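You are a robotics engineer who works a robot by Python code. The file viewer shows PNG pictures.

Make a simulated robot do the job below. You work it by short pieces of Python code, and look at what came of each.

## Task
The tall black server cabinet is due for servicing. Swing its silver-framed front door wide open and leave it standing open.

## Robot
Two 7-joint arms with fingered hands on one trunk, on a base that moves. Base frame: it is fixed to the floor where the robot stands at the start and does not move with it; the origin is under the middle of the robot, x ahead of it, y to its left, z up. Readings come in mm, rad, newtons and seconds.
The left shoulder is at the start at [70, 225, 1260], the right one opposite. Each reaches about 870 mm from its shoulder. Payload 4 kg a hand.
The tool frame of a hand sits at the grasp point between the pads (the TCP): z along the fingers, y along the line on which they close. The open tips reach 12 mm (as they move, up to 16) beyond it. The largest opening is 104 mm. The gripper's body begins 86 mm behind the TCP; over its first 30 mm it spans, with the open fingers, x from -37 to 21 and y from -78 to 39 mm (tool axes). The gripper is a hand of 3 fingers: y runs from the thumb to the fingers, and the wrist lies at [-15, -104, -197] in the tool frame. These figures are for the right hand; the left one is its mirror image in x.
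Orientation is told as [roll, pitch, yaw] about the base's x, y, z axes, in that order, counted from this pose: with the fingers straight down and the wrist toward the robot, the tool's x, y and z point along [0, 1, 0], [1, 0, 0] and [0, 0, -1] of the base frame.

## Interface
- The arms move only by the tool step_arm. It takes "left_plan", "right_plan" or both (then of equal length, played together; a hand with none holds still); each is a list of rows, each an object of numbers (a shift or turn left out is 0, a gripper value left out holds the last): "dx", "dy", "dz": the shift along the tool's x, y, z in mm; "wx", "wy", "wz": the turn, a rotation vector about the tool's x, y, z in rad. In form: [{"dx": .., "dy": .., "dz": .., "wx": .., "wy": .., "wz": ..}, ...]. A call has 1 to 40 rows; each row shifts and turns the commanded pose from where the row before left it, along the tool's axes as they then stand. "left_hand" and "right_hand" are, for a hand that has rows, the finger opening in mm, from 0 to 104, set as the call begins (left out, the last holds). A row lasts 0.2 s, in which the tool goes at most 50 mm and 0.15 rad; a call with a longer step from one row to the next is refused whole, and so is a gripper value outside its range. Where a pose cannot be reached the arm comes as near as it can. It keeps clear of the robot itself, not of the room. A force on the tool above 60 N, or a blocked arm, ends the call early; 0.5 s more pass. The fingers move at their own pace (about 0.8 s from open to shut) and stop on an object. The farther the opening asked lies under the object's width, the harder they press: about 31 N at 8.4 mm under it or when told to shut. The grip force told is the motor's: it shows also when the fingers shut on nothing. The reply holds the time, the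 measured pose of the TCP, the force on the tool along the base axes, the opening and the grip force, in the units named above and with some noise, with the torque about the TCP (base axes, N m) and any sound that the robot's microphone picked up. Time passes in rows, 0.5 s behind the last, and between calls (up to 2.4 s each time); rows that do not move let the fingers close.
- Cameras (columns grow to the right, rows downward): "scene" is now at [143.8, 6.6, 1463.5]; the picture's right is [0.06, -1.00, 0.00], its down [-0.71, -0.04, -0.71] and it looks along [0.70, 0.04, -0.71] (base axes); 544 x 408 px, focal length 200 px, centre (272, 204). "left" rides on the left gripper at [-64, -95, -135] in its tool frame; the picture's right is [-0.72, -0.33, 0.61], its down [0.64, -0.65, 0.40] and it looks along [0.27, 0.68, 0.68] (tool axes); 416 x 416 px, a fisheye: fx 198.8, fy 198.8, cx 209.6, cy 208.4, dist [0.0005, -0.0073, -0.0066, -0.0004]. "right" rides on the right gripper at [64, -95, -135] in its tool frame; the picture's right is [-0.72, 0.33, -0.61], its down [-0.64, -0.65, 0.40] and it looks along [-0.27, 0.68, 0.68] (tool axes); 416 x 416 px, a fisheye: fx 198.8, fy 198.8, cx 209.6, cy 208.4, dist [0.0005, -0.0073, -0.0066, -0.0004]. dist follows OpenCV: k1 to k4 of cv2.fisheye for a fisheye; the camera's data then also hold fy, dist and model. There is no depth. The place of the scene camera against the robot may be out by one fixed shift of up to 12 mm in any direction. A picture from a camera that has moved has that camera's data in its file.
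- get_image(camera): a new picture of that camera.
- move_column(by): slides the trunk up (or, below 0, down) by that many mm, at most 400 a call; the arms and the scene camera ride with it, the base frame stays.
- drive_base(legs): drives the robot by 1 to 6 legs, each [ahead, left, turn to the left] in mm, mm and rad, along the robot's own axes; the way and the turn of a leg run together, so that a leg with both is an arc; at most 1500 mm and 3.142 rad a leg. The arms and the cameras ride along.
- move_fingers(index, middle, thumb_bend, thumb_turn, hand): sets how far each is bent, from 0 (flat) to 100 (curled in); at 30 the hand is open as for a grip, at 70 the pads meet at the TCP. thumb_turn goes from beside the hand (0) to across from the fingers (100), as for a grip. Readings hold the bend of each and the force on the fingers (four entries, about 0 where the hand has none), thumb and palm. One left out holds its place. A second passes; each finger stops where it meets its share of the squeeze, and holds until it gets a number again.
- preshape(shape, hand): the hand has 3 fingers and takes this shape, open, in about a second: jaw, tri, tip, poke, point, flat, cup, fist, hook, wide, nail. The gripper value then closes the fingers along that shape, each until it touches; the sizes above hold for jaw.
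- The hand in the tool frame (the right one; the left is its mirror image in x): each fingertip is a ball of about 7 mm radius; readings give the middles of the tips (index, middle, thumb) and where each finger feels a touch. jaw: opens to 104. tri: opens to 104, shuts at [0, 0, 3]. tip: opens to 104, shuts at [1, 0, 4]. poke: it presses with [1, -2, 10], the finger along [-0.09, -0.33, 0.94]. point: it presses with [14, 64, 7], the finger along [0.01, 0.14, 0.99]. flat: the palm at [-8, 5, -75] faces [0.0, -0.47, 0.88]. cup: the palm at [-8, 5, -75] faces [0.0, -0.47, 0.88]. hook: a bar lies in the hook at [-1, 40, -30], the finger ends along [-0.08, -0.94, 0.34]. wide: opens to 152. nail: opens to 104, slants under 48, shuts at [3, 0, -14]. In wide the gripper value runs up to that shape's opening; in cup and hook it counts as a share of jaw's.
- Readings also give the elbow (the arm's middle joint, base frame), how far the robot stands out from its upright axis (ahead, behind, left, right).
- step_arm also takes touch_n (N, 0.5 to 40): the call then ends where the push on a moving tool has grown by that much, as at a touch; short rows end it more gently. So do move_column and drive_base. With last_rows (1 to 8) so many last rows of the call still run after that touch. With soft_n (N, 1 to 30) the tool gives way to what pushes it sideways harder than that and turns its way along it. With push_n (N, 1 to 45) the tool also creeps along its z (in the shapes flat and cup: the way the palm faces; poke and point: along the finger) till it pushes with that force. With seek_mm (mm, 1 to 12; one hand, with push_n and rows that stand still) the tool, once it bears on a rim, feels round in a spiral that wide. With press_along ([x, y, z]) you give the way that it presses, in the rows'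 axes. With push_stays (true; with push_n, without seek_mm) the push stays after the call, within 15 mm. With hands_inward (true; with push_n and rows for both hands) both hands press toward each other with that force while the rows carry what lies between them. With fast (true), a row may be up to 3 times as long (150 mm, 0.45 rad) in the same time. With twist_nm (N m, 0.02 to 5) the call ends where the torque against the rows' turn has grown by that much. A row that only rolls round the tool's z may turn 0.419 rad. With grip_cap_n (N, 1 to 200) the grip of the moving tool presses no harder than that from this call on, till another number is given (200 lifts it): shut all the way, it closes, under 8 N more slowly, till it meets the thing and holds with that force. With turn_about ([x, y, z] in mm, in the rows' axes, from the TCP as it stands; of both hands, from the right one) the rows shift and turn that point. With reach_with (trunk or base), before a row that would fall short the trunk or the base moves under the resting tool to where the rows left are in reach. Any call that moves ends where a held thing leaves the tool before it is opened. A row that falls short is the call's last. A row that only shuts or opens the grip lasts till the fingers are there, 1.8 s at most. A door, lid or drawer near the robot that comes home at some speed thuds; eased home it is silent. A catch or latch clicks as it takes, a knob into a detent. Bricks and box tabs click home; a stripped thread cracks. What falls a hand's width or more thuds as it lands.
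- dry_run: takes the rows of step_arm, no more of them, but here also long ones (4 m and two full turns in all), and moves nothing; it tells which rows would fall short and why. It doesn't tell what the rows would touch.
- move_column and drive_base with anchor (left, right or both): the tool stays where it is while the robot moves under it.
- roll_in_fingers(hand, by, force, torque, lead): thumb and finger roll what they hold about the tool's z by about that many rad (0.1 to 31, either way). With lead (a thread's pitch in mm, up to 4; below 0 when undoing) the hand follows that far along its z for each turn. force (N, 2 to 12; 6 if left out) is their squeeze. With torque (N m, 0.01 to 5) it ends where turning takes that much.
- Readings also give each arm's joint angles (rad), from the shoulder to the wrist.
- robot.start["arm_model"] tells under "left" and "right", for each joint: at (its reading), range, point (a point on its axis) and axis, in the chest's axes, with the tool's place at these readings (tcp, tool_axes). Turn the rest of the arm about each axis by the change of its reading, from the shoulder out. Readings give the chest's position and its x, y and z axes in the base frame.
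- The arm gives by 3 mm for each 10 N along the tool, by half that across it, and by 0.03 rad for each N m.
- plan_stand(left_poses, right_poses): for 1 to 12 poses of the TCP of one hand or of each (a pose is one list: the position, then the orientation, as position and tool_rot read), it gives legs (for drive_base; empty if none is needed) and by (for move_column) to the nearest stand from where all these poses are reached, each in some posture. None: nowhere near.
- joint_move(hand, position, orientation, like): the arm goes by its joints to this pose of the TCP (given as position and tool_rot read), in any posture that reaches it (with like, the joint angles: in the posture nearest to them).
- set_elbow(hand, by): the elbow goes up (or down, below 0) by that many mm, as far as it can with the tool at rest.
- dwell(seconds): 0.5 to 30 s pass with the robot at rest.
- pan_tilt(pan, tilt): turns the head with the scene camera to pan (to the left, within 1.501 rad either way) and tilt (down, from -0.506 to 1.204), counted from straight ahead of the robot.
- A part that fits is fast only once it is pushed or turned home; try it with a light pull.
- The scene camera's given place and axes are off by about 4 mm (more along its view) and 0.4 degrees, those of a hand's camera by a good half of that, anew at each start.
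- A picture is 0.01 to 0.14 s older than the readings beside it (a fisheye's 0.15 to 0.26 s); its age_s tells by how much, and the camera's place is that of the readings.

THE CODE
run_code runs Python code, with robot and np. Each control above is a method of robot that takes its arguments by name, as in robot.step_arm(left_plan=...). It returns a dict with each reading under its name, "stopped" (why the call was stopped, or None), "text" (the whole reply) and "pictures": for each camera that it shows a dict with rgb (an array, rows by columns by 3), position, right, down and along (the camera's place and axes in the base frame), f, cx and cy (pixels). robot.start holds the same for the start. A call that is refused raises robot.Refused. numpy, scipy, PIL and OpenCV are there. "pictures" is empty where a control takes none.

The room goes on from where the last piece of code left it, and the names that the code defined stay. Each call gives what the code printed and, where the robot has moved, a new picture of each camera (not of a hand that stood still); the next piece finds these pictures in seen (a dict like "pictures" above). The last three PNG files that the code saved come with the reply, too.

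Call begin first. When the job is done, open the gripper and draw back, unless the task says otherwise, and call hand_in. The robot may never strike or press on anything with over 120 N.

Request:
begin()

```text
The code runs in /workdir/runs/start0.
clock: 0.0
left_position: [442.8, 429.8, 1112.9]
left_tool_rot: [0.0, 0.001, 0.0]
left_force: [-0.8, 0.2, -0.2]
left_moment: [-0.01, 0.01, -0.04]
left_gripper_width: 103.7
left_grasp_force: 0.0
left_shape: jaw
left_bend: [30.0, 30.0, 30.0, 97.0]
left_finger forces: [0.0, 0.1, 0.0, 0.0, 0.0, 0.1]
left_fingertips: [[-6.5, 58.2, 2.7], [10.4, 58.6, 3.9], [-0.5, -59.0, 2.2]]
left_joint angles: [-0.009, 1.04, 0.538, 2.182, 1.127, -1.658, 0.286]
left_elbow: [92.5, 504.9, 1109.6]
right_position: [600.6, -104.3, 1179.3]
right_tool_rot: [-0.003, 0.003, 0.002]
right_force: [-0.6, 0.1, 0.2]
right_moment: [-0.04, 0.0, 0.01]
right_gripper_width: 103.8
right_grasp_force: 0.1
right_shape: jaw
right_bend: [30.0, 30.0, 30.0, 97.0]
right_finger forces: [0.1, 0.0, 0.1, 0.0, 0.0, 0.1]
right_fingertips: [[6.6, 58.2, 3.0], [-11.2, 58.7, 5.1], [-0.5, -59.8, 2.4]]
right_joint angles: [1.415, 0.981, -0.997, 1.873, -2.025, 1.527, -1.99]
right_elbow: [353.6, -400.7, 1304.9]
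trunk travel left (down, up): [-675.0, 265.0]
robot x, y, heading: [-1.0, -1.4, -0.001]
stands out: [677.0, 333.0, 584.0, 468.0]
chest position: [3.0, 0.1, 1260.3]
chest axes: [[1.0, 0.0, -0.0022], [0.0, 1.0, -0.0011], [0.0022, 0.0011, 1.0]]
head pan, tilt: [0.056, 0.785]
at 0 s; pictures: scene, right, left
```

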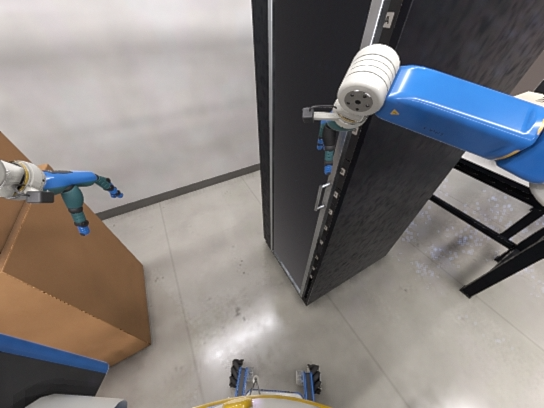

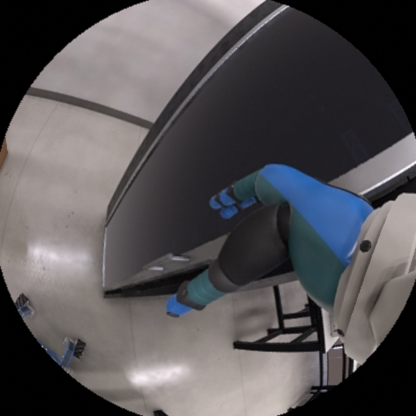

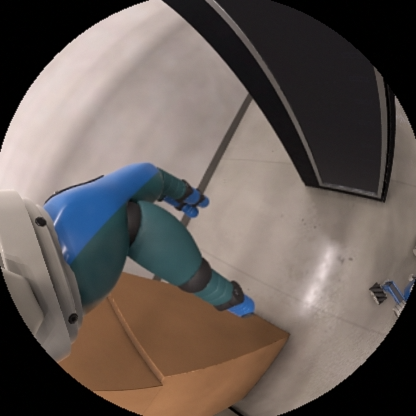

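```python
from PIL import Image
import cv2, json
print(robot.start.keys())
for k,p in robot.start['pictures'].items():
    print(k,{a:b for a,b in p.items() if a!='rgb'})
print(robot.start['arm_model'])
def save(p,name,scale=3,crop=None):
    im=p['rgb']
    if crop: im=im[crop[1]:crop[3],crop[0]:crop[2]]
    im=cv2.resize(im,None,fx=scale,fy=scale,interpolation=cv2.INTER_CUBIC)
    Image.fromarray(im).save(name)
S0=robot.start['pictures']
save(S0['scene'],'a.png',2.5)
save(S0['scene'],'b.png',6,(250,100,400,310))
```

```text
dict_keys(['stopped', 'text', 'clock', 'left_position', 'left_tool_rot', 'left_force', 'left_moment', 'left_gripper_width', 'left_grasp_force', 'left_shape', 'left_bend', 'left_finger forces', 'left_fingertips', 'left_joint angles', 'left_elbow', 'right_position', 'right_tool_rot', 'right_force', 'right_moment', 'right_gripper_width', 'right_grasp_force', 'right_shape', 'right_bend', 'right_finger forces', 'right_fingertips', 'right_joint angles', 'right_elbow', 'trunk travel left (down, up)', 'robot x, y, heading', 'stands out', 'chest position', 'chest axes', 'head pan, tilt', 'pictures', 'arm_model'])
scene {'position': array([ 143.8,    6.6, 1463.5]), 'right': array([ 5.600e-02, -9.984e-01,  9.000e-04]), 'down': array([-0.7078, -0.0403, -0.7053]), 'along': array([ 0.7042,  0.0388, -0.709 ]), 'f': 199.7, 'cx': 272.0, 'cy': 204.0, 'age_s': 0.093}
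right {'position': array([ 507.6,  -38.9, 1313.4]), 'right': array([ 0.3268, -0.7174,  0.6151]), 'down': array([-0.6526, -0.6421, -0.4022]), 'along': array([ 0.6836, -0.27  , -0.678 ]), 'f': 198.8, 'cx': 209.6, 'cy': 208.4, 'fy': 198.8, 'dist': array([ 0.0005, -0.0073, -0.0066, -0.0004]), 'model': 'fisheye', 'age_s': 0.202}
left {'position': array([ 348.9,  366.7, 1248.6]), 'right': array([-0.3274, -0.7203, -0.6115]), 'down': array([-0.6529,  0.6403, -0.4046]), 'along': array([ 0.683 ,  0.2669, -0.6799]), 'f': 198.8, 'cx': 209.6, 'cy': 208.4, 'fy': 198.8, 'dist': array([ 0.0005, -0.0073, -0.0066, -0.0004]), 'model': 'fisheye', 'age_s': 0.22}
{'left': {'at': [-0.0096, 1.04057, 0.53739, 2.18201, 1.12818, -1.65789, 0.28606], 'range': [[-1.15192, 2.96706], [-0.40143, 2.56563], [-2.56563, 2.56563], [0.03491, 2.51327], [-2.86234, 2.86234], [-2.00713, 2.00713], [-3.00197, 3.00197]], 'point': [[67.2, 153.7, 1.2], [67.0, 223.7, 1.3], [66.4, 306.5, -47.2], [90.9, 507.7, -147.2], [178.2, 504.6, -85.9], [332.4, 443.3, 54.8], [365.7, 443.3, 11.0]], 'axis': [[0.0007, -0.955, -0.2965], [1.0, 0.0028, -0.0069], [0.0059, -0.8632, 0.5049], [0.5079, -0.4323, -0.7451], [-0.7088, 0.2817, -0.6467], [-0.2247, -0.9592, -0.1715], [-0.6044, -0.0008, 0.7967]], 'slides': [False, False, False, False, False, False, False], 'tcp': [437.5, 428.4, -142.1], 'tool_axes': [[-0.0001, 1.0, 0.001], [1.0, 0.0001, 0.0032], [0.0032, 0.001, -1.0]]}, 'right': {'at': [1.41564, 0.98088, -0.99711, 1.87344, -2.02528, 1.52646, -1.98933], 'range': [[-1.15192, 2.96706], [-0.40143, 2.56563], [-2.56563, 2.56563], [0.03491, 2.51327], [-2.86234, 2.86234], [-2.00713, 2.00713], [-3.00197, 3.00197]], 'point': [[67.2, -156.3, 0.9], [87.6, -221.2, 17.5], [161.3, -282.3, 24.5], [351.4, -402.3, 48.0], [414.6, -320.2, 73.8], [490.6,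 -121.6, 119.7], [523.8, -121.5, 75.9]], 'axis': [[-0.0007, -0.9557, 0.2945], [-0.1524, -0.291, -0.9445], [0.7676, -0.6369, 0.0723], [-0.2099, -0.1431, 0.9672], [0.3494, 0.9129, 0.2109], [-0.7283, 0.4063, -0.5518], [0.6043, 0.0013, -0.7967]], 'slides': [False, False, False, False, False, False, False], 'tcp': [595.6, -106.2, -77.2], 'tool_axes': [[-0.0009, 1.0, 0.001], [1.0, 0.0009, 0.0032], [0.0032, 0.001, -1.0]]}}
at 0 s; pictures: a.png, b.png
```

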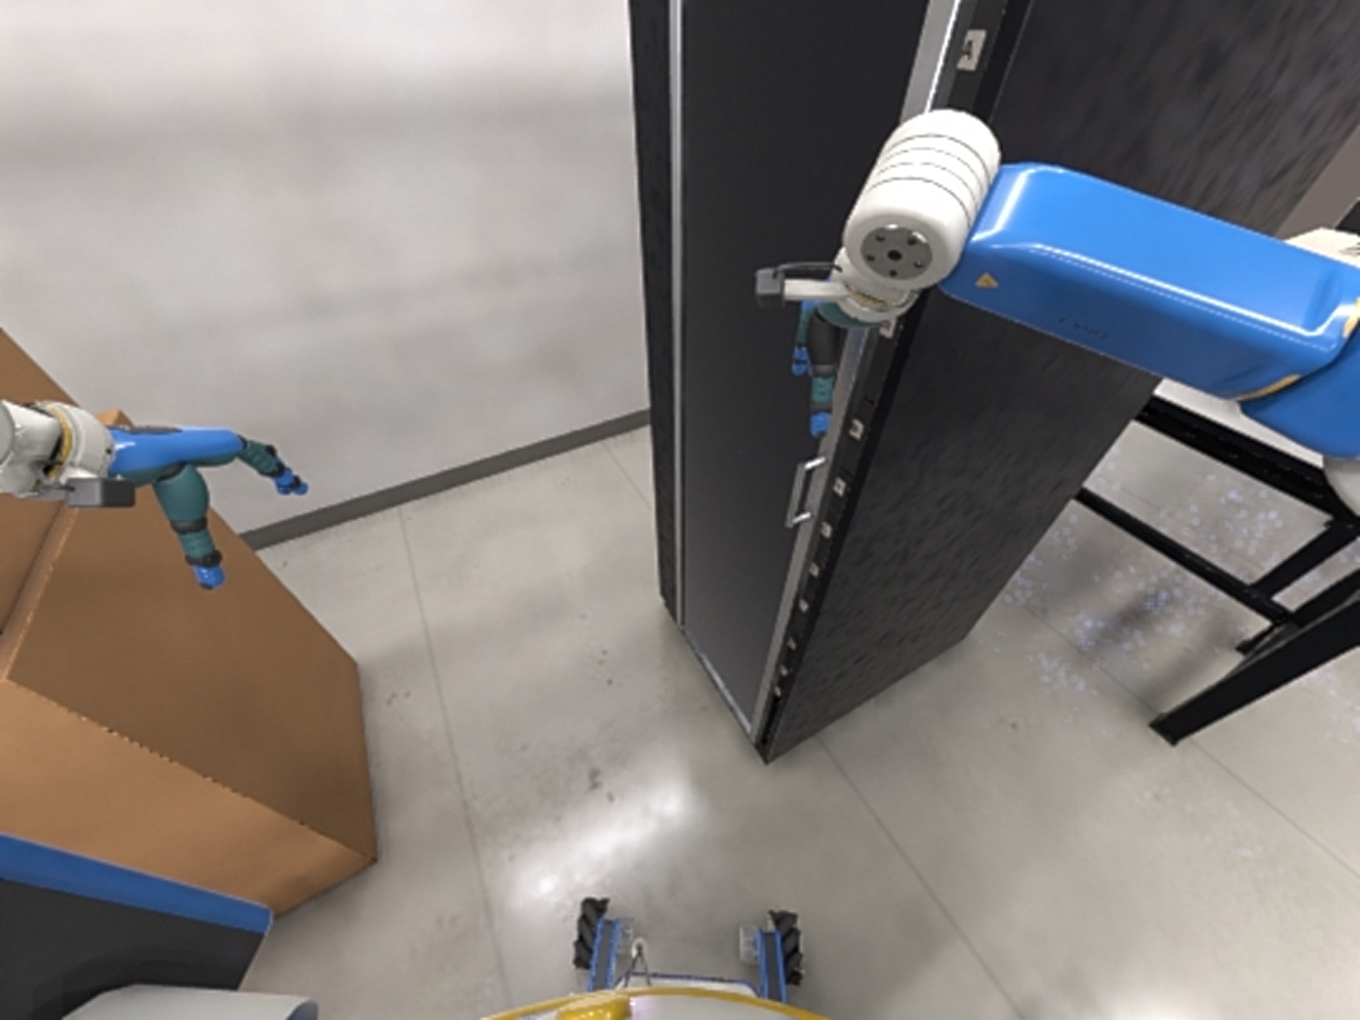

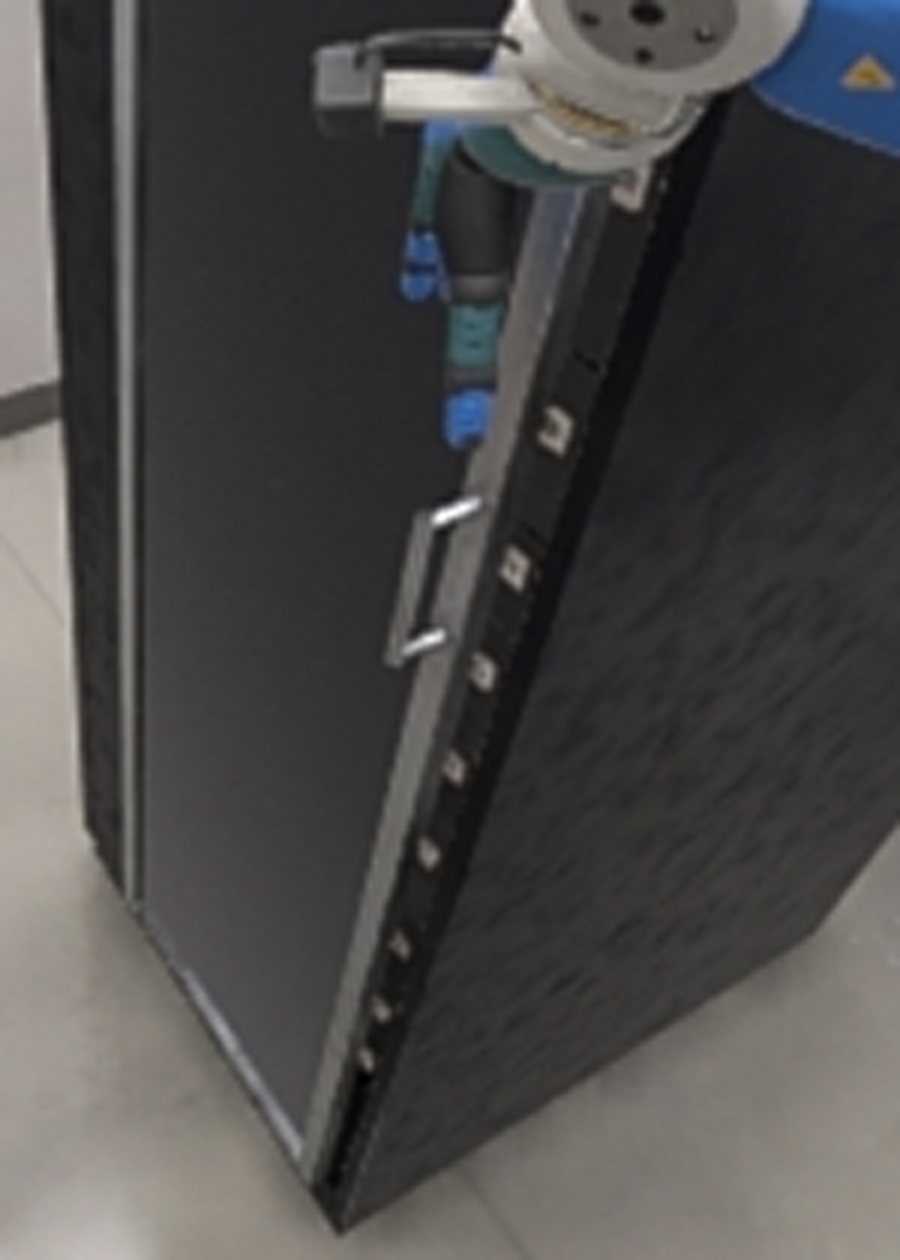

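```python
from scipy.spatial.transform import Rotation as Rot
np.set_printoptions(precision=3,suppress=True,linewidth=150)
def ray(p,u,v):
    if p.get('model')=='fisheye':
        K=np.array([[p['f'],0,p['cx']],[0,p['fy'],p['cy']],[0,0,1]])
        x=(u-p['cx'])/p['f']; y=(v-p['cy'])/p['fy']; rd=np.hypot(x,y); th=rd; k=p['dist']
        for i in range(20):
            f=th*(1+k[0]*th**2+k[1]*th**4+k[2]*th**6+k[3]*th**8)-rd
            df=1+3*k[0]*th**2+5*k[1]*th**4+7*k[2]*th**6+9*k[3]*th**8
            th-=f/df
        s=np.sin(th)/max(rd,1e-9)
        d=x*s*p['right']+y*s*p['down']+np.cos(th)*p['along']
    else:
        d=(u-p['cx'])/p['f']*p['right']+(v-p['cy'])/p['f']*p['down']+p['along']
    return np.array(p['position'],float),d/np.linalg.norm(d)
def onz(p,u,v,z=0):
    o,d=ray(p,u,v); return o+d*(z-o[2])/d[2]
def proj(p,X):
    d=np.array(X,float)-p['position']; x,y,z=d@p['right'],d@p['down'],d@p['along']
    if p.get('model')=='fisheye':
        r=np.hypot(x,y); th=np.arctan2(r,z); k=p['dist']
        rd=th*(1+k[0]*th**2+k[1]*th**4+k[2]*th**6+k[3]*th**8)
        return np.array([p['cx']+p['f']*rd*x/r,p['cy']+p['fy']*rd*y/r])
    return np.array([p['cx']+p['f']*x/z,p['cy']+p['f']*y/z])
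def tri(*rays):
    A=np.zeros((3,3));b=np.zeros(3)
    for o,d in rays:
        M=np.eye(3)-np.outer(d,d);A+=M;b+=M@o
    X=np.linalg.solve(A,b)
    return X,[float(np.linalg.norm((np.eye(3)-np.outer(d,d))@(X-o))) for o,d in rays]
s=S0['scene']
for n,(u,v) in dict(nearcorner=(767,764),far=(665,602),back=(968,638),doorfar=(684,630),doornear=(754,742),box1=(376,860),box2=(358,665),box3=(275,915),wall1=(250,551),wall2=(648,426),wheelL=(592,900),wheelR=(785,912),leg=(1170,742)).items():
    print(n,onz(s,u/2.5,v/2.5))
print('top',tri(ray(s,250+428/6,100+520/6),ray(S0['right'],171,256)))
print('bot',tri(ray(s,250+398/6,100+655/6),ray(S0['right'],147,268)))
save(S0['right'],'c.png',6,(90,220,260,330))
views={}
for i,(pan,tilt) in enumerate([(0,0.1),(1.2,0.7),(-1.2,0.7)]):
    robot.pan_tilt(pan=pan,tilt=tilt)
    r=robot.get_image(camera='scene'); views[i]=r['pictures']['scene']
Image.fromarray(cv2.resize(np.hstack([views[1]['rgb'],views[2]['rgb']]),None,fx=1.7,fy=1.7,interpolation=cv2.INTER_CUBIC)).save('a.png')
save(views[0],'b.png',2)
```

```text
nearcorner [ 628.844 -206.804    0.   ]
far [1141.716  113.652    0.   ]
back [1057.2   -894.357    0.   ]
doorfar [1034.244   41.774    0.   ]
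doornear [ 685.351 -173.987    0.   ]
box1 [355.177 758.39    0.   ]
box2 [ 850.424 1062.946    0.   ]
box3 [240.378 938.243   0.   ]
wall1 [1283.495 1713.556    0.   ]
wall2 [2175.731  278.22     0.   ]
wheelL [308.04  219.486   0.   ]
wheelR [ 311.218 -226.818    0.   ]
leg [  751.668 -1349.471     0.   ]
top (array([ 641.248, -123.049, 1049.993]), [0.7981848393518707, 0.7981848393518947])
bot (array([ 639.11 , -123.622,  947.777]), [0.20993126565501646, 0.20993126565511727])
at 6 s; pictures: scene, c.png, a.png, b.png
```

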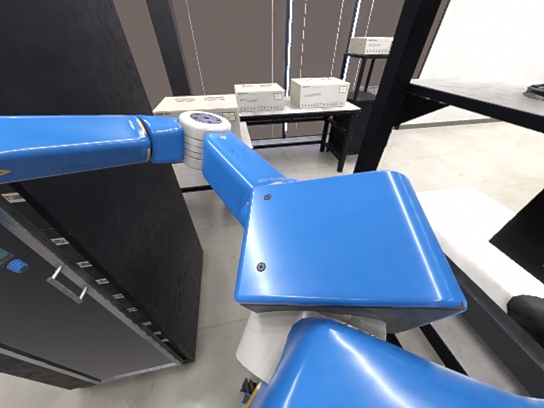

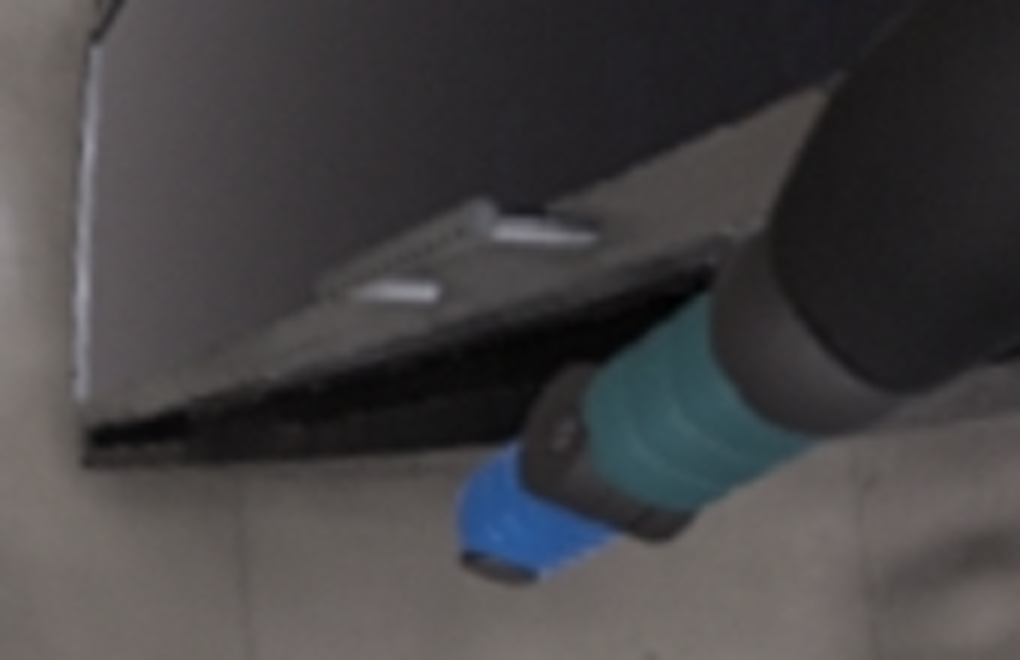

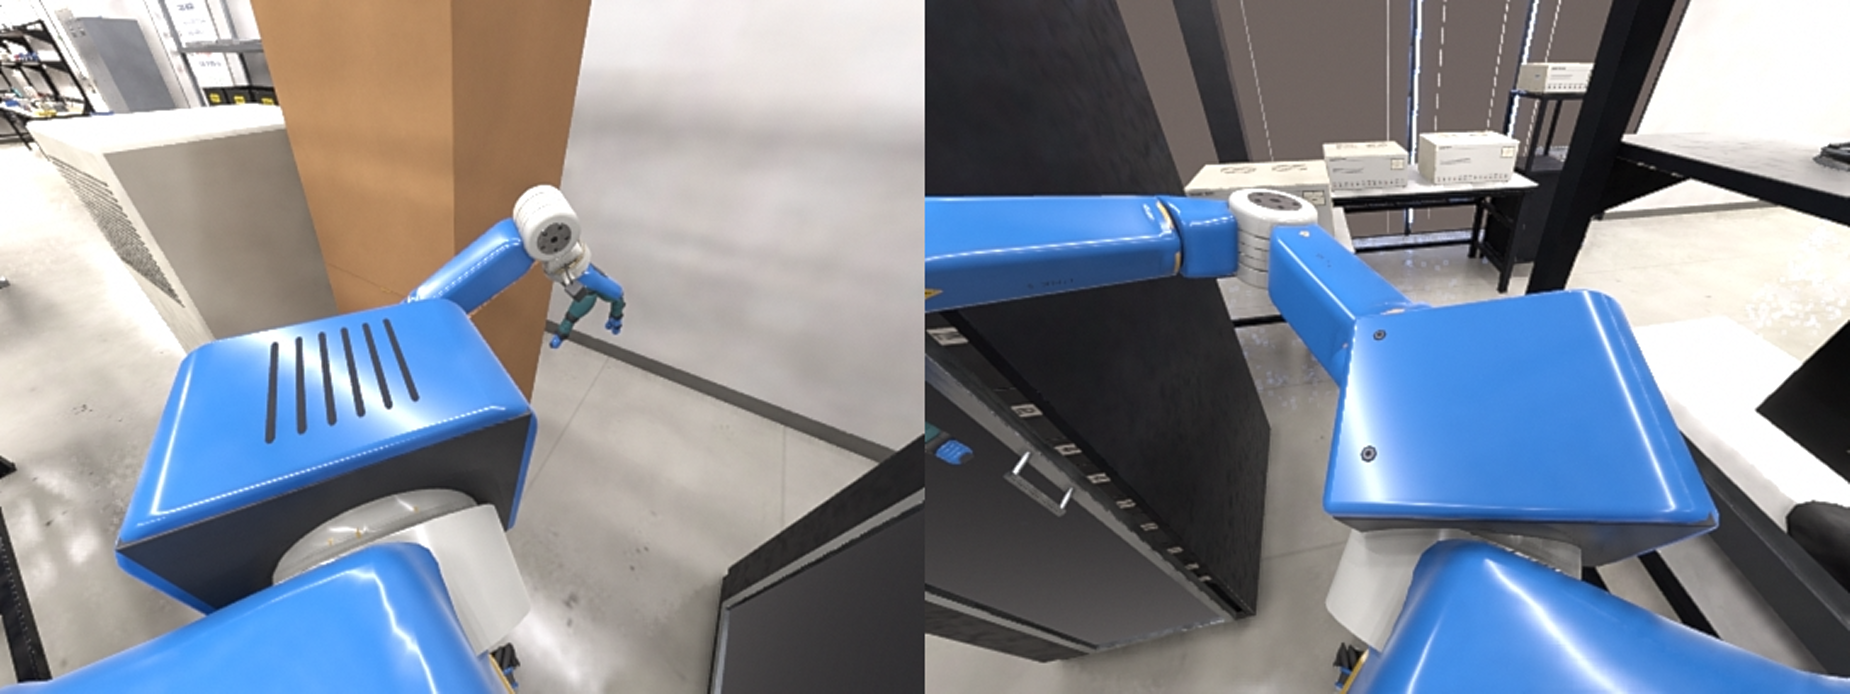

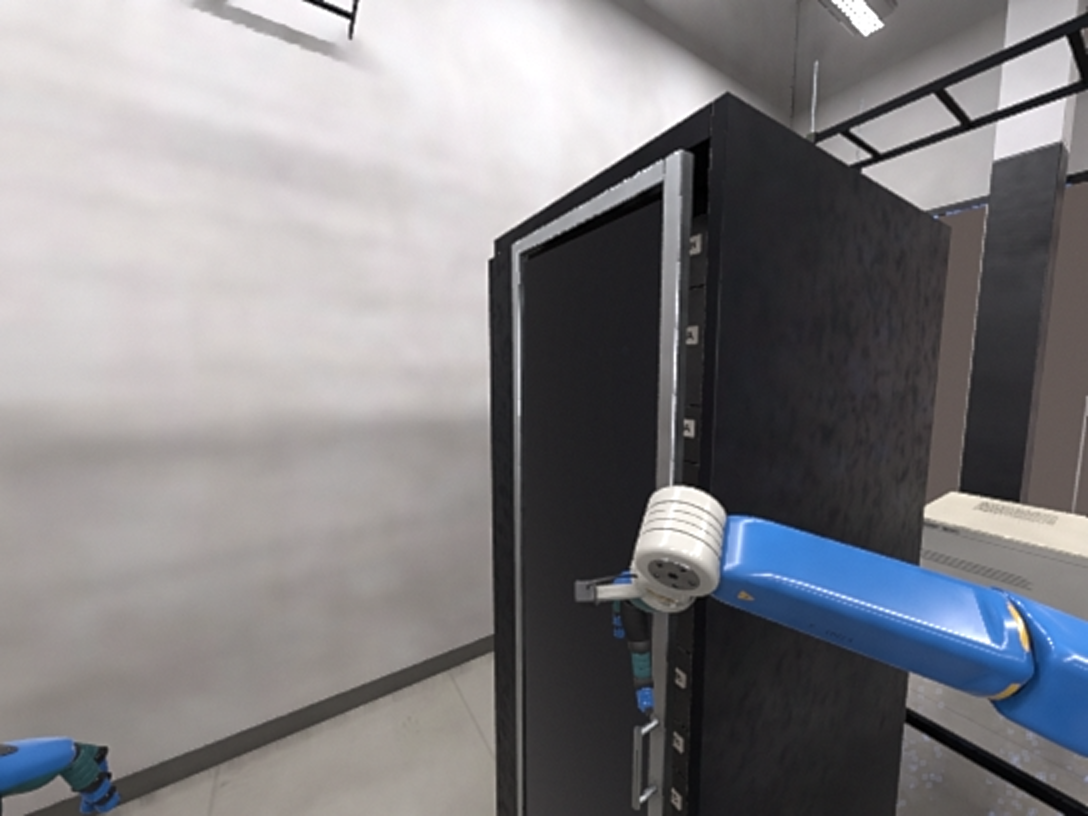

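```python
R0=np.array([[0,1,0],[1,0,0],[0,0,-1]],float).T
def toR(rpy): return Rot.from_euler('xyz',rpy).as_matrix()@R0
def torpy(R): return Rot.from_matrix(R@R0.T).as_euler('xyz')
last=r
def pose(h,r=None):
    r=r or last
    return np.array(r[h+'_position'],float),toR(r[h+'_tool_rot'])
def rows_path(p,R,wps,step=25,rstep=0.1):
    rows=[]
    for p1,R1 in wps:
        p1=np.array(p1,float)
        rv=Rot.from_matrix(R.T@R1).as_rotvec()
        n=max(1,int(np.ceil(max(np.linalg.norm(p1-p)/step,np.linalg.norm(rv)/rstep))))
        dp=(p1-p)/n
        for i in range(n):
            d=R.T@dp; w=rv/n
            rows.append(dict(dx=float(d[0]),dy=float(d[1]),dz=float(d[2]),wx=float(w[0]),wy=float(w[1]),wz=float(w[2])))
            R=R@Rot.from_rotvec(w).as_matrix()
        p=p1
    return rows
def show(r,hs=('left','right')):
    print('stopped:',r['stopped'],'| base',r['robot x, y, heading'],'chest',r['chest position'],'out',r['stands out'])
    for h in hs:
        print(h,r[h+'_position'],r[h+'_tool_rot'],'F',r[h+'_force'],'M',r[h+'_moment'],'w',r[h+'_gripper_width'],'g',r[h+'_grasp_force'],'elbow',r[h+'_elbow'],'q',r[h+'_joint angles'])
def go(h,wps,step=25,rstep=0.1,dry=False,**kw):
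    global last
    p,R=pose(h)
    rows=rows_path(p,R,wps,step,rstep)
    if dry:
        r=robot.dry_run(**{h+'_plan':rows}); print(r['text']); return r
    r=robot.step_arm(**{h+'_plan':rows},**kw); last=r; show(r,(h,)); return r
def hz(head,pitch=0,hand='left'):
    a=np.radians(head); b=np.radians(pitch)
    z=np.array([np.cos(a)*np.cos(b),np.sin(a)*np.cos(b),-np.sin(b)])
    y=np.array([-np.sin(a),np.cos(a),0])*(1 if hand=='left' else -1)
    return np.column_stack([np.cross(y,z),y,z])
v=views[2]
for uv in [(445,262),(544,390),(470,188),(440,250),(420,330),(450,380)]:
    print(uv,onz(v,*uv),onz(v,*uv,z=200))
v=views[1]
for uv in [(125,200),(200,185),(15,400),(3,300)]:
    print(uv,onz(v,*uv))
print(last['text'])
pr,Rr=pose('right')
go('right',[(pr+[-120,0,0],Rr),([400,-300,1050],Rr)],dry=True)
go('left',[([520,50,1000],hz(-45)),([640,-123,1000],hz(-45))],dry=True,step=50,rstep=0.15)
```

```text
(445, 262) [ -937.5   -1534.594     0.   ] [ -798.2   -1337.871   200.   ]
(544, 390) [-1233.402  -787.348     0.   ] [-1053.884  -692.187   200.   ]
(470, 188) [-1513.181 -2917.829     0.   ] [-1295.637 -2533.102   200.   ]
(440, 250) [ -927.654 -1664.316     0.   ] [ -789.692 -1449.961   200.   ]
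(420, 330) [-651.764 -873.026    0.   ] [-551.3  -766.22  200.  ]
(450, 380) [-766.694 -651.27     0.   ] [-650.609 -574.604  200.   ]
(125, 200) [-861.584 2402.654    0.   ]
(200, 185) [ -11.516 2398.474    0.   ]
(15, 400) [-1132.78    709.461     0.   ]
(3, 300) [-1504.175  1414.081     0.   ]
taken
Traceback (most recent call last):
  File "code3", line 45, in <module>
    pr,Rr=pose('right')
          ~~~~^^^^^^^^^
  File "code3", line 8, in pose
    return np.array(r[h+'_position'],float),toR(r[h+'_tool_rot'])
                    ~^^^^^^^^^^^^^^^
KeyError: 'right_position'
at 6 s; pictures: none, as the robot has not moved
```

```python
last=robot.pan_tilt(pan=0.1,tilt=0.6)
show(last)
pr,Rr=pose('right')
go('right',[(pr+[-120,0,0],Rr),([400,-300,1050],Rr)],dry=True)
go('left',[([520,50,1000],hz(-45)),([640,-123,1000],hz(-45))],dry=True,step=50,rstep=0.15)
```

```text
stopped: None | base [-1.0, -1.4, -0.001] chest [3.0, 0.1, 1260.3] out [677.0, 333.0, 584.0, 468.0]
left [443.0, 429.8, 1113.2] [0.0, 0.001, 0.0] F [-0.9, 0.4, 0.2] M [0.01, -0.02, 0.01] w 103.7 g 0.1 elbow [95.0, 507.6, 1111.6] q [-0.007, 1.042, 0.536, 2.18, 1.129, -1.658, 0.286]
right [600.6, -104.1, 1179.5] [-0.003, 0.003, 0.002] F [0.3, -0.3, -1.5] M [0.0, -0.02, -0.02] w 103.8 g 0.1 elbow [359.0, -398.0, 1307.4] q [1.417, 0.979, -0.997, 1.873, -2.025, 1.527, -1.99]
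right hand would fall short: row 11, 12, 13, 14, 15 (row 11: joint 4 at its end (1 is at the shoulder); short by 17.0 mm and 0.0 rad; another posture of the arm reaches the last pose; with reach_with the robot looks for a place from which the rows are in reach)
right fingertips at the last pose, as now bent (base frame): [[457.0, -294.0, 1047.0], [458.0, -311.0, 1046.0], [340.0, -300.0, 1048.0]]
every row is in reach
left fingertips at the last pose, as now bent (base frame): [[681.0, -84.0, 1008.0], [683.0, -84.0, 991.0], [598.0, -166.0, 1002.0]]
at 8 s; pictures: scene
```

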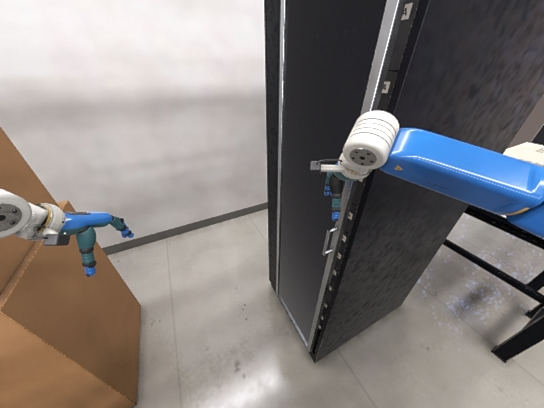

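```python
wp=[(pr+[-110,0,0],Rr),([440,-300,1020],Rr),([400,-380,950],Rr)]
d=go('right',wp,dry=True)
if 'every row' in d['text']:
    go('right',wp,step=20)
```

```text
every row is in reach
right fingertips at the last pose, as now bent (base frame): [[457.0, -374.0, 945.0], [458.0, -391.0, 945.0], [340.0, -380.0, 947.0]]
stopped: None | base [-1.0, -1.4, -0.001] chest [2.5, 0.5, 1259.9] out [519.0, 333.0, 583.0, 606.0]
right [398.8, -380.3, 949.2] [-0.003, 0.003, 0.002] F [-0.1, 0.5, 0.5] M [-0.02, -0.02, -0.02] w 103.8 g 0.0 elbow [90.3, -528.3, 1358.4] q [0.497, 1.944, -1.152, 2.37, -2.665, 0.531, -1.717]
at 14 s; pictures: scene, right
```

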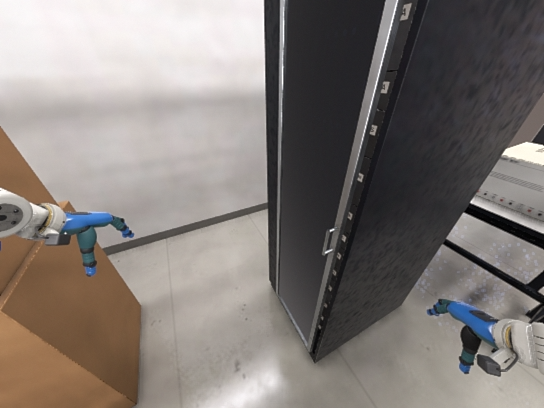

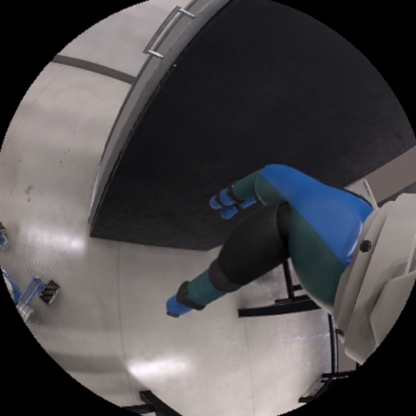

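```python
S1=dict(seen)
wp=[([520,150,1030],hz(-30,20)),([550,-15,1000],hz(-52))]
d=go('left',wp,dry=True)
if 'every row' in d['text']:
    go('left',wp,step=25)
```

```text
every row is in reach
left fingertips at the last pose, as now bent (base frame): [[596.0, 19.0, 1007.0], [598.0, 19.0, 990.0], [503.0, -52.0, 1001.0]]
stopped: None | base [-1.0, -1.4, -0.001] chest [1.4, -1.7, 1258.6] out [607.0, 334.0, 316.0, 608.0]
left [549.2, -13.4, 1001.0] [-1.566, -0.001, 0.667] F [0.0, -0.2, 0.1] M [0.01, -0.01, -0.03] w 103.7 g 0.0 elbow [78.8, 252.3, 938.7] q [-0.052, 0.133, -0.572, 1.929, -0.867, -0.405, 2.482]
at 20 s; pictures: scene, left
```

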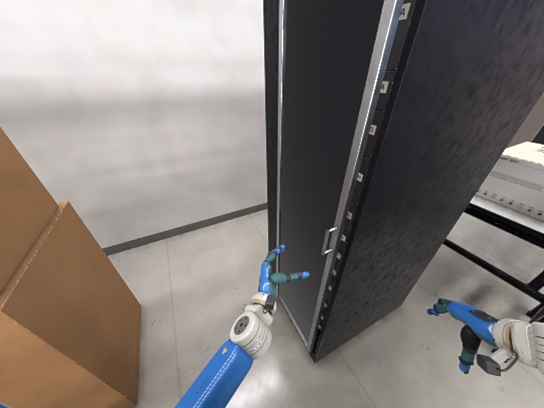

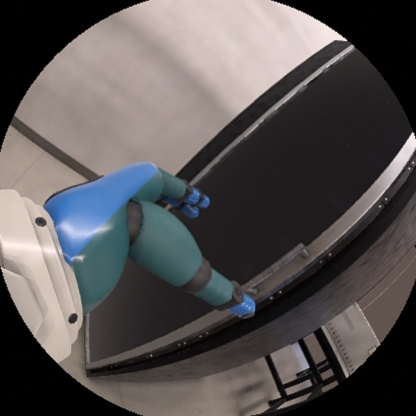

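```python
S2=dict(seen)
save(S2['left'],'a.png',8,(220,210,350,330))
save(S2['scene'],'b.png',12,(300,205,370,275))
save(S1['right'],'c.png',10,(125,0,215,80))
for X in [(641,-123,1050),(639,-123,948)]:
    print((proj(S2['left'],X)-[220,210]+.5)*8,(proj(S2['scene'],X)-[300,205]+.5)*12,(proj(S1['right'],X)-[125,0]+.5)*10)
```

```text
[630.842 314.088] [341.403 321.099] [546.952  97.875]
[196.217 635.229] [286.94  590.145] [228.556 517.713]
at 20 s; pictures: a.png, b.png, c.png
```

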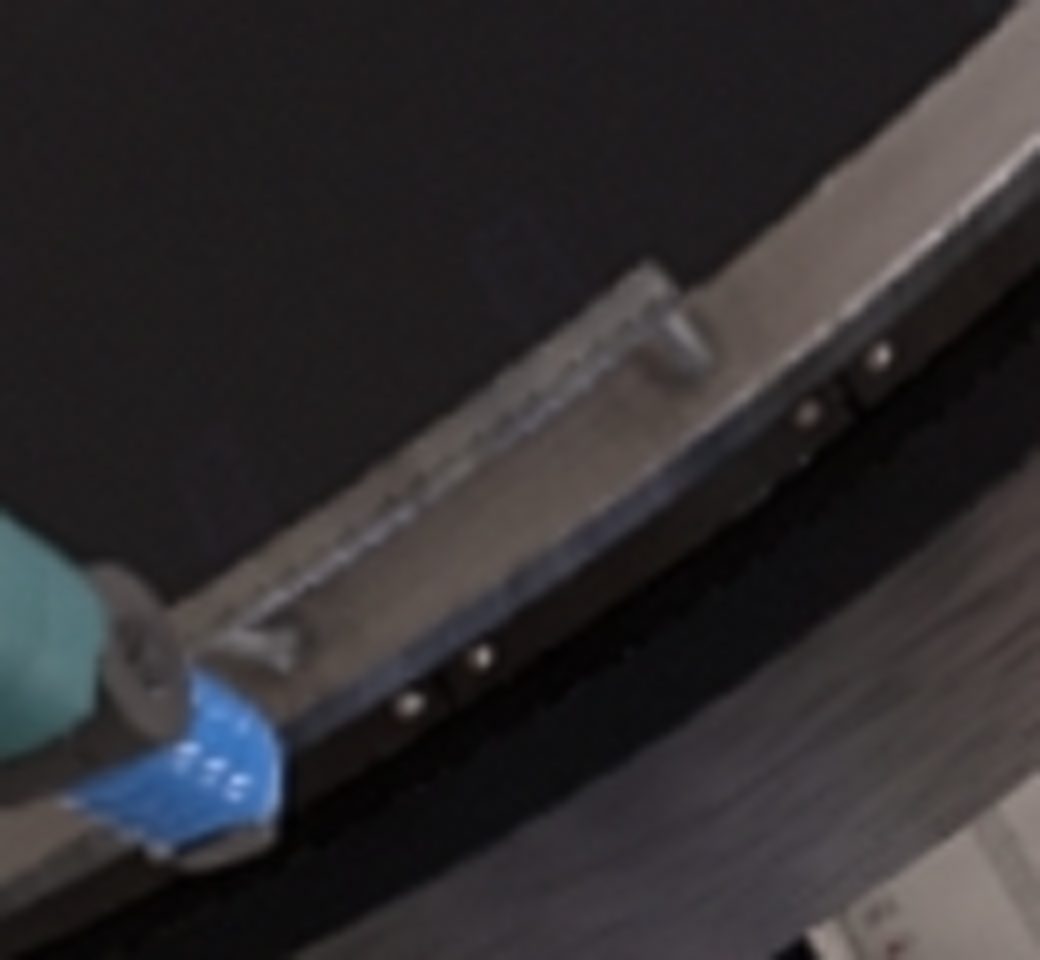

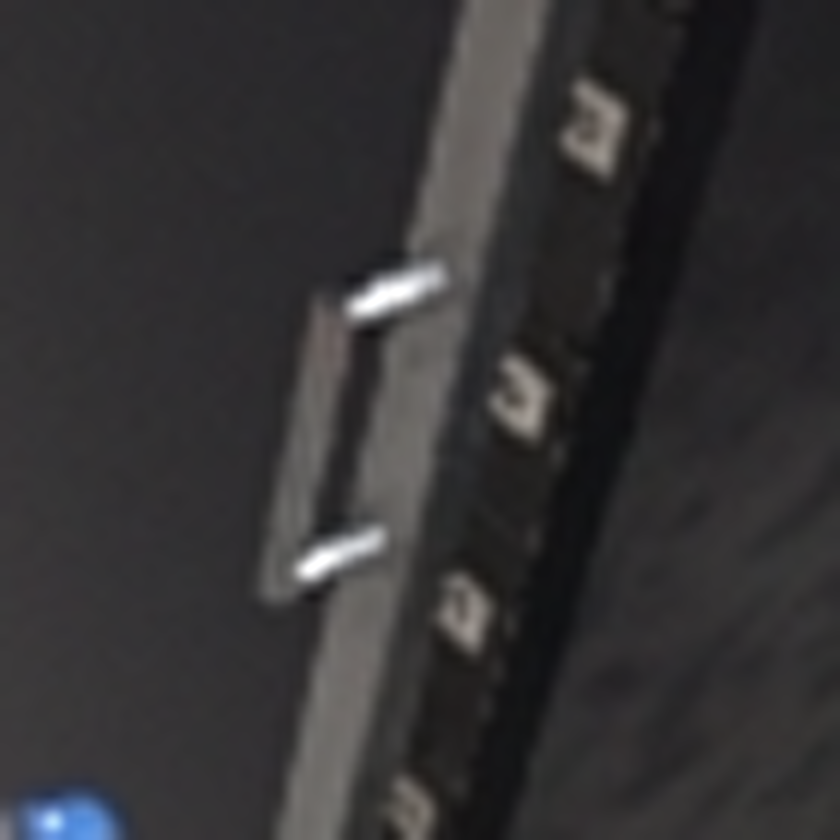

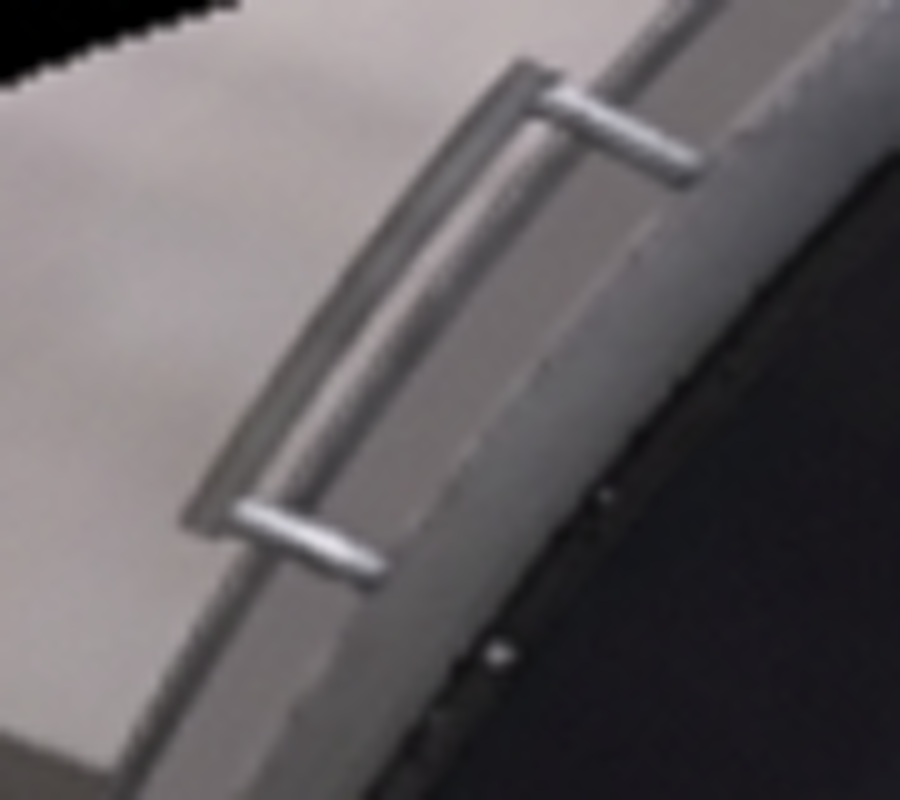

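```python
L=lambda u,v: ray(S2['left'],220+u/8-.5,210+v/8-.5)
C=lambda u,v: ray(S2['scene'],300+u/12-.5,205+v/12-.5)
Q=lambda u,v: ray(S1['right'],125+u/10-.5,v/10-.5)
for n,a,b,c in [('top',(662,280),(335,300),(538,70)),('bot',(180,640),(278,595),(205,530)),('foot1',(692,360),(442,275),(692,173)),('foot2',(282,650),(385,538),(378,574))]:
    print(n,tri(L(*a),Q(*c)),tri(L(*a),C(*b),Q(*c)))
save(S2['left'],'a.png',3)
save(S0['left'],'b.png',7,(280,140,416,220))
save(S2['scene'],'c.png',8,(255,265,345,370))
```

```text
top (array([ 637.495, -119.47 , 1056.3  ]), [2.0070515119284233, 2.007051511928519]) (array([ 639.146, -119.697, 1056.819]), [1.5356306389142966, 1.5375864796849468, 2.8163933545371824])
bot (array([ 637.406, -121.037,  944.745]), [0.862910935375091, 0.862910935375053]) (array([ 638.429, -120.955,  944.799]), [0.66729332110237, 1.0464037431836986, 1.375443109292175])
foot1 (array([ 654.971, -149.351, 1051.488]), [1.3565988714055732, 1.3565988714060027]) (array([ 656.901, -150.168, 1052.183]), [0.6570763588525793, 2.1602716885858464, 2.6778131023291336])
foot2 (array([ 656.424, -149.237,  950.057]), [0.34485839136470875, 0.34485839136465213]) (array([ 657.412, -150.685,  950.538]), [0.9628554645817761, 2.769956691166084, 2.00553250383095])
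at 20 s; pictures: a.png, b.png, c.png
```

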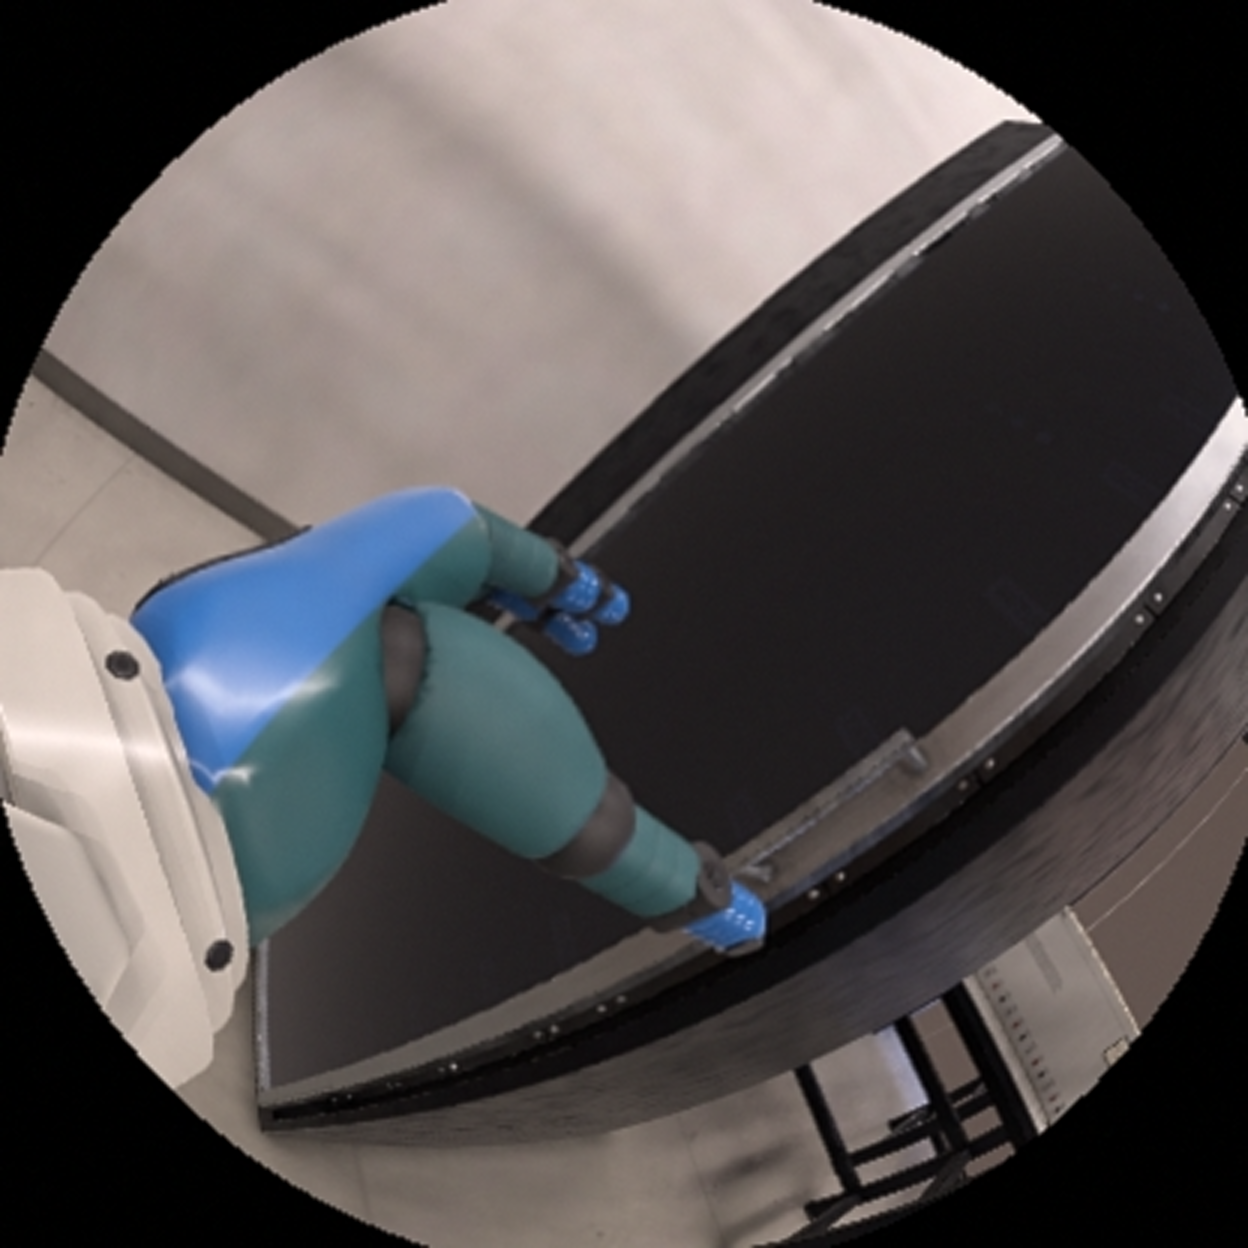

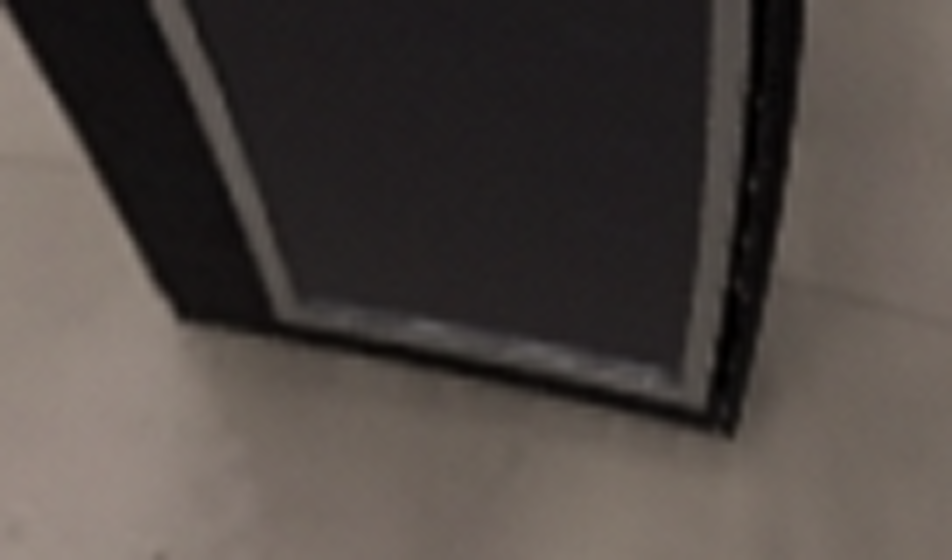

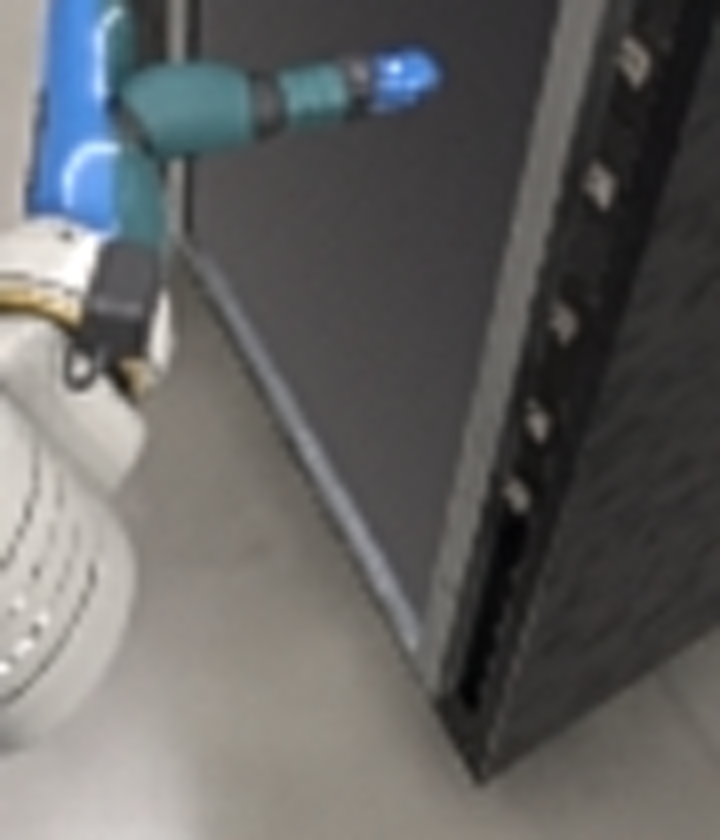

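```python
print('door far bottom',tri(ray(S0['left'],280+277/7-.5,140+321/7-.5),ray(S0['scene'],680/2.5-.5,625/2.5-.5)))
print('door near bottom',tri(ray(S0['left'],280+708/7-.5,140+410/7-.5),ray(S2['scene'],255+437/8-.5,265+697/8-.5)))
print('door far top',tri(ray(views[0],511/2-.5,245/2-.5),ray(S2['left'],1060/3,135/3)))
bar=np.array([638,-120.5,1000.5])
Rg=hz(-58)
go('left',[(bar-45*Rg[:,2],Rg)],step=15,left_hand=56,touch_n=8)
```

```text
door far bottom (array([1016.363,   58.396,   64.043]), [0.7412433067695223, 0.741243306769399])
door near bottom (array([ 641.053, -159.027,  104.041]), [5.3146908632918795, 5.314690863291898])
door far top (array([1044.437,   68.248, 1796.947]), [5.221454572496963, 5.221454572496948])
stopped: None | base [-1.0, -1.4, -0.001] chest [2.2, -3.2, 1258.4] out [660.0, 334.0, 301.0, 608.0]
left [614.2, -83.5, 1001.0] [-1.57, 0.003, 0.553] F [0.1, -0.1, 0.4] M [0.01, -0.03, -0.01] w 55.0 g 0.1 elbow [165.1, 217.1, 949.5] q [0.206, 0.044, -0.569, 1.639, -0.798, -0.342, 2.494]
at 24 s; pictures: scene, left
```

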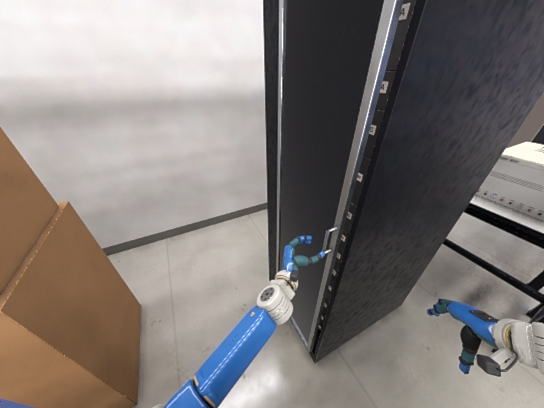

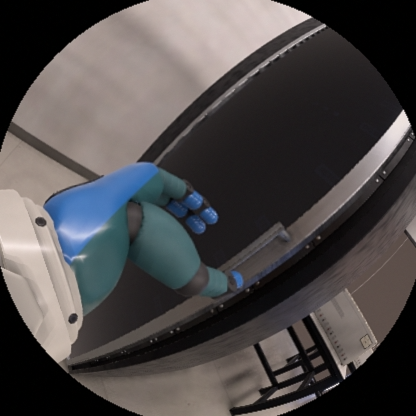

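```python
def overlay(p,pts,name,scale=5,crop=(150,150,330,330)):
    im=cv2.resize(p['rgb'][crop[1]:crop[3],crop[0]:crop[2]],None,fx=scale,fy=scale,interpolation=cv2.INTER_CUBIC)
    im=np.clip(255*(im/255.)**0.7,0,255).astype(np.uint8).copy()
    for X in pts:
        u=(proj(p,X)-crop[:2]+.5)*scale
        cv2.circle(im,(int(u[0]),int(u[1])),4,(255,0,0),-1)
    Image.fromarray(im).save(name)
hp=[(638,-120.5,1056),(638,-120.5,1000),(638,-120.5,945),(656,-149.5,1051),(656,-149.5,950)]
overlay(seen['left'],hp,'a.png')
r=go('left',[(bar+5*Rg[:,2],Rg)],step=8,touch_n=5)
overlay(robot.get_image(camera='left')['pictures']['left'],hp,'b.png')
```

```text
stopped: None | base [-1.0, -1.4, -0.001] chest [2.0, -3.3, 1258.5] out [686.0, 334.0, 301.0, 608.0]
left [638.5, -124.3, 1001.6] [-1.57, 0.001, 0.553] F [-0.2, -0.3, -0.1] M [-0.02, -0.03, 0.0] w 55.0 g 0.1 elbow [195.0, 194.0, 965.6] q [0.326, -0.028, -0.588, 1.47, -0.96, -0.361, 2.667]
at 26 s; pictures: scene, left, a.png, b.png
```

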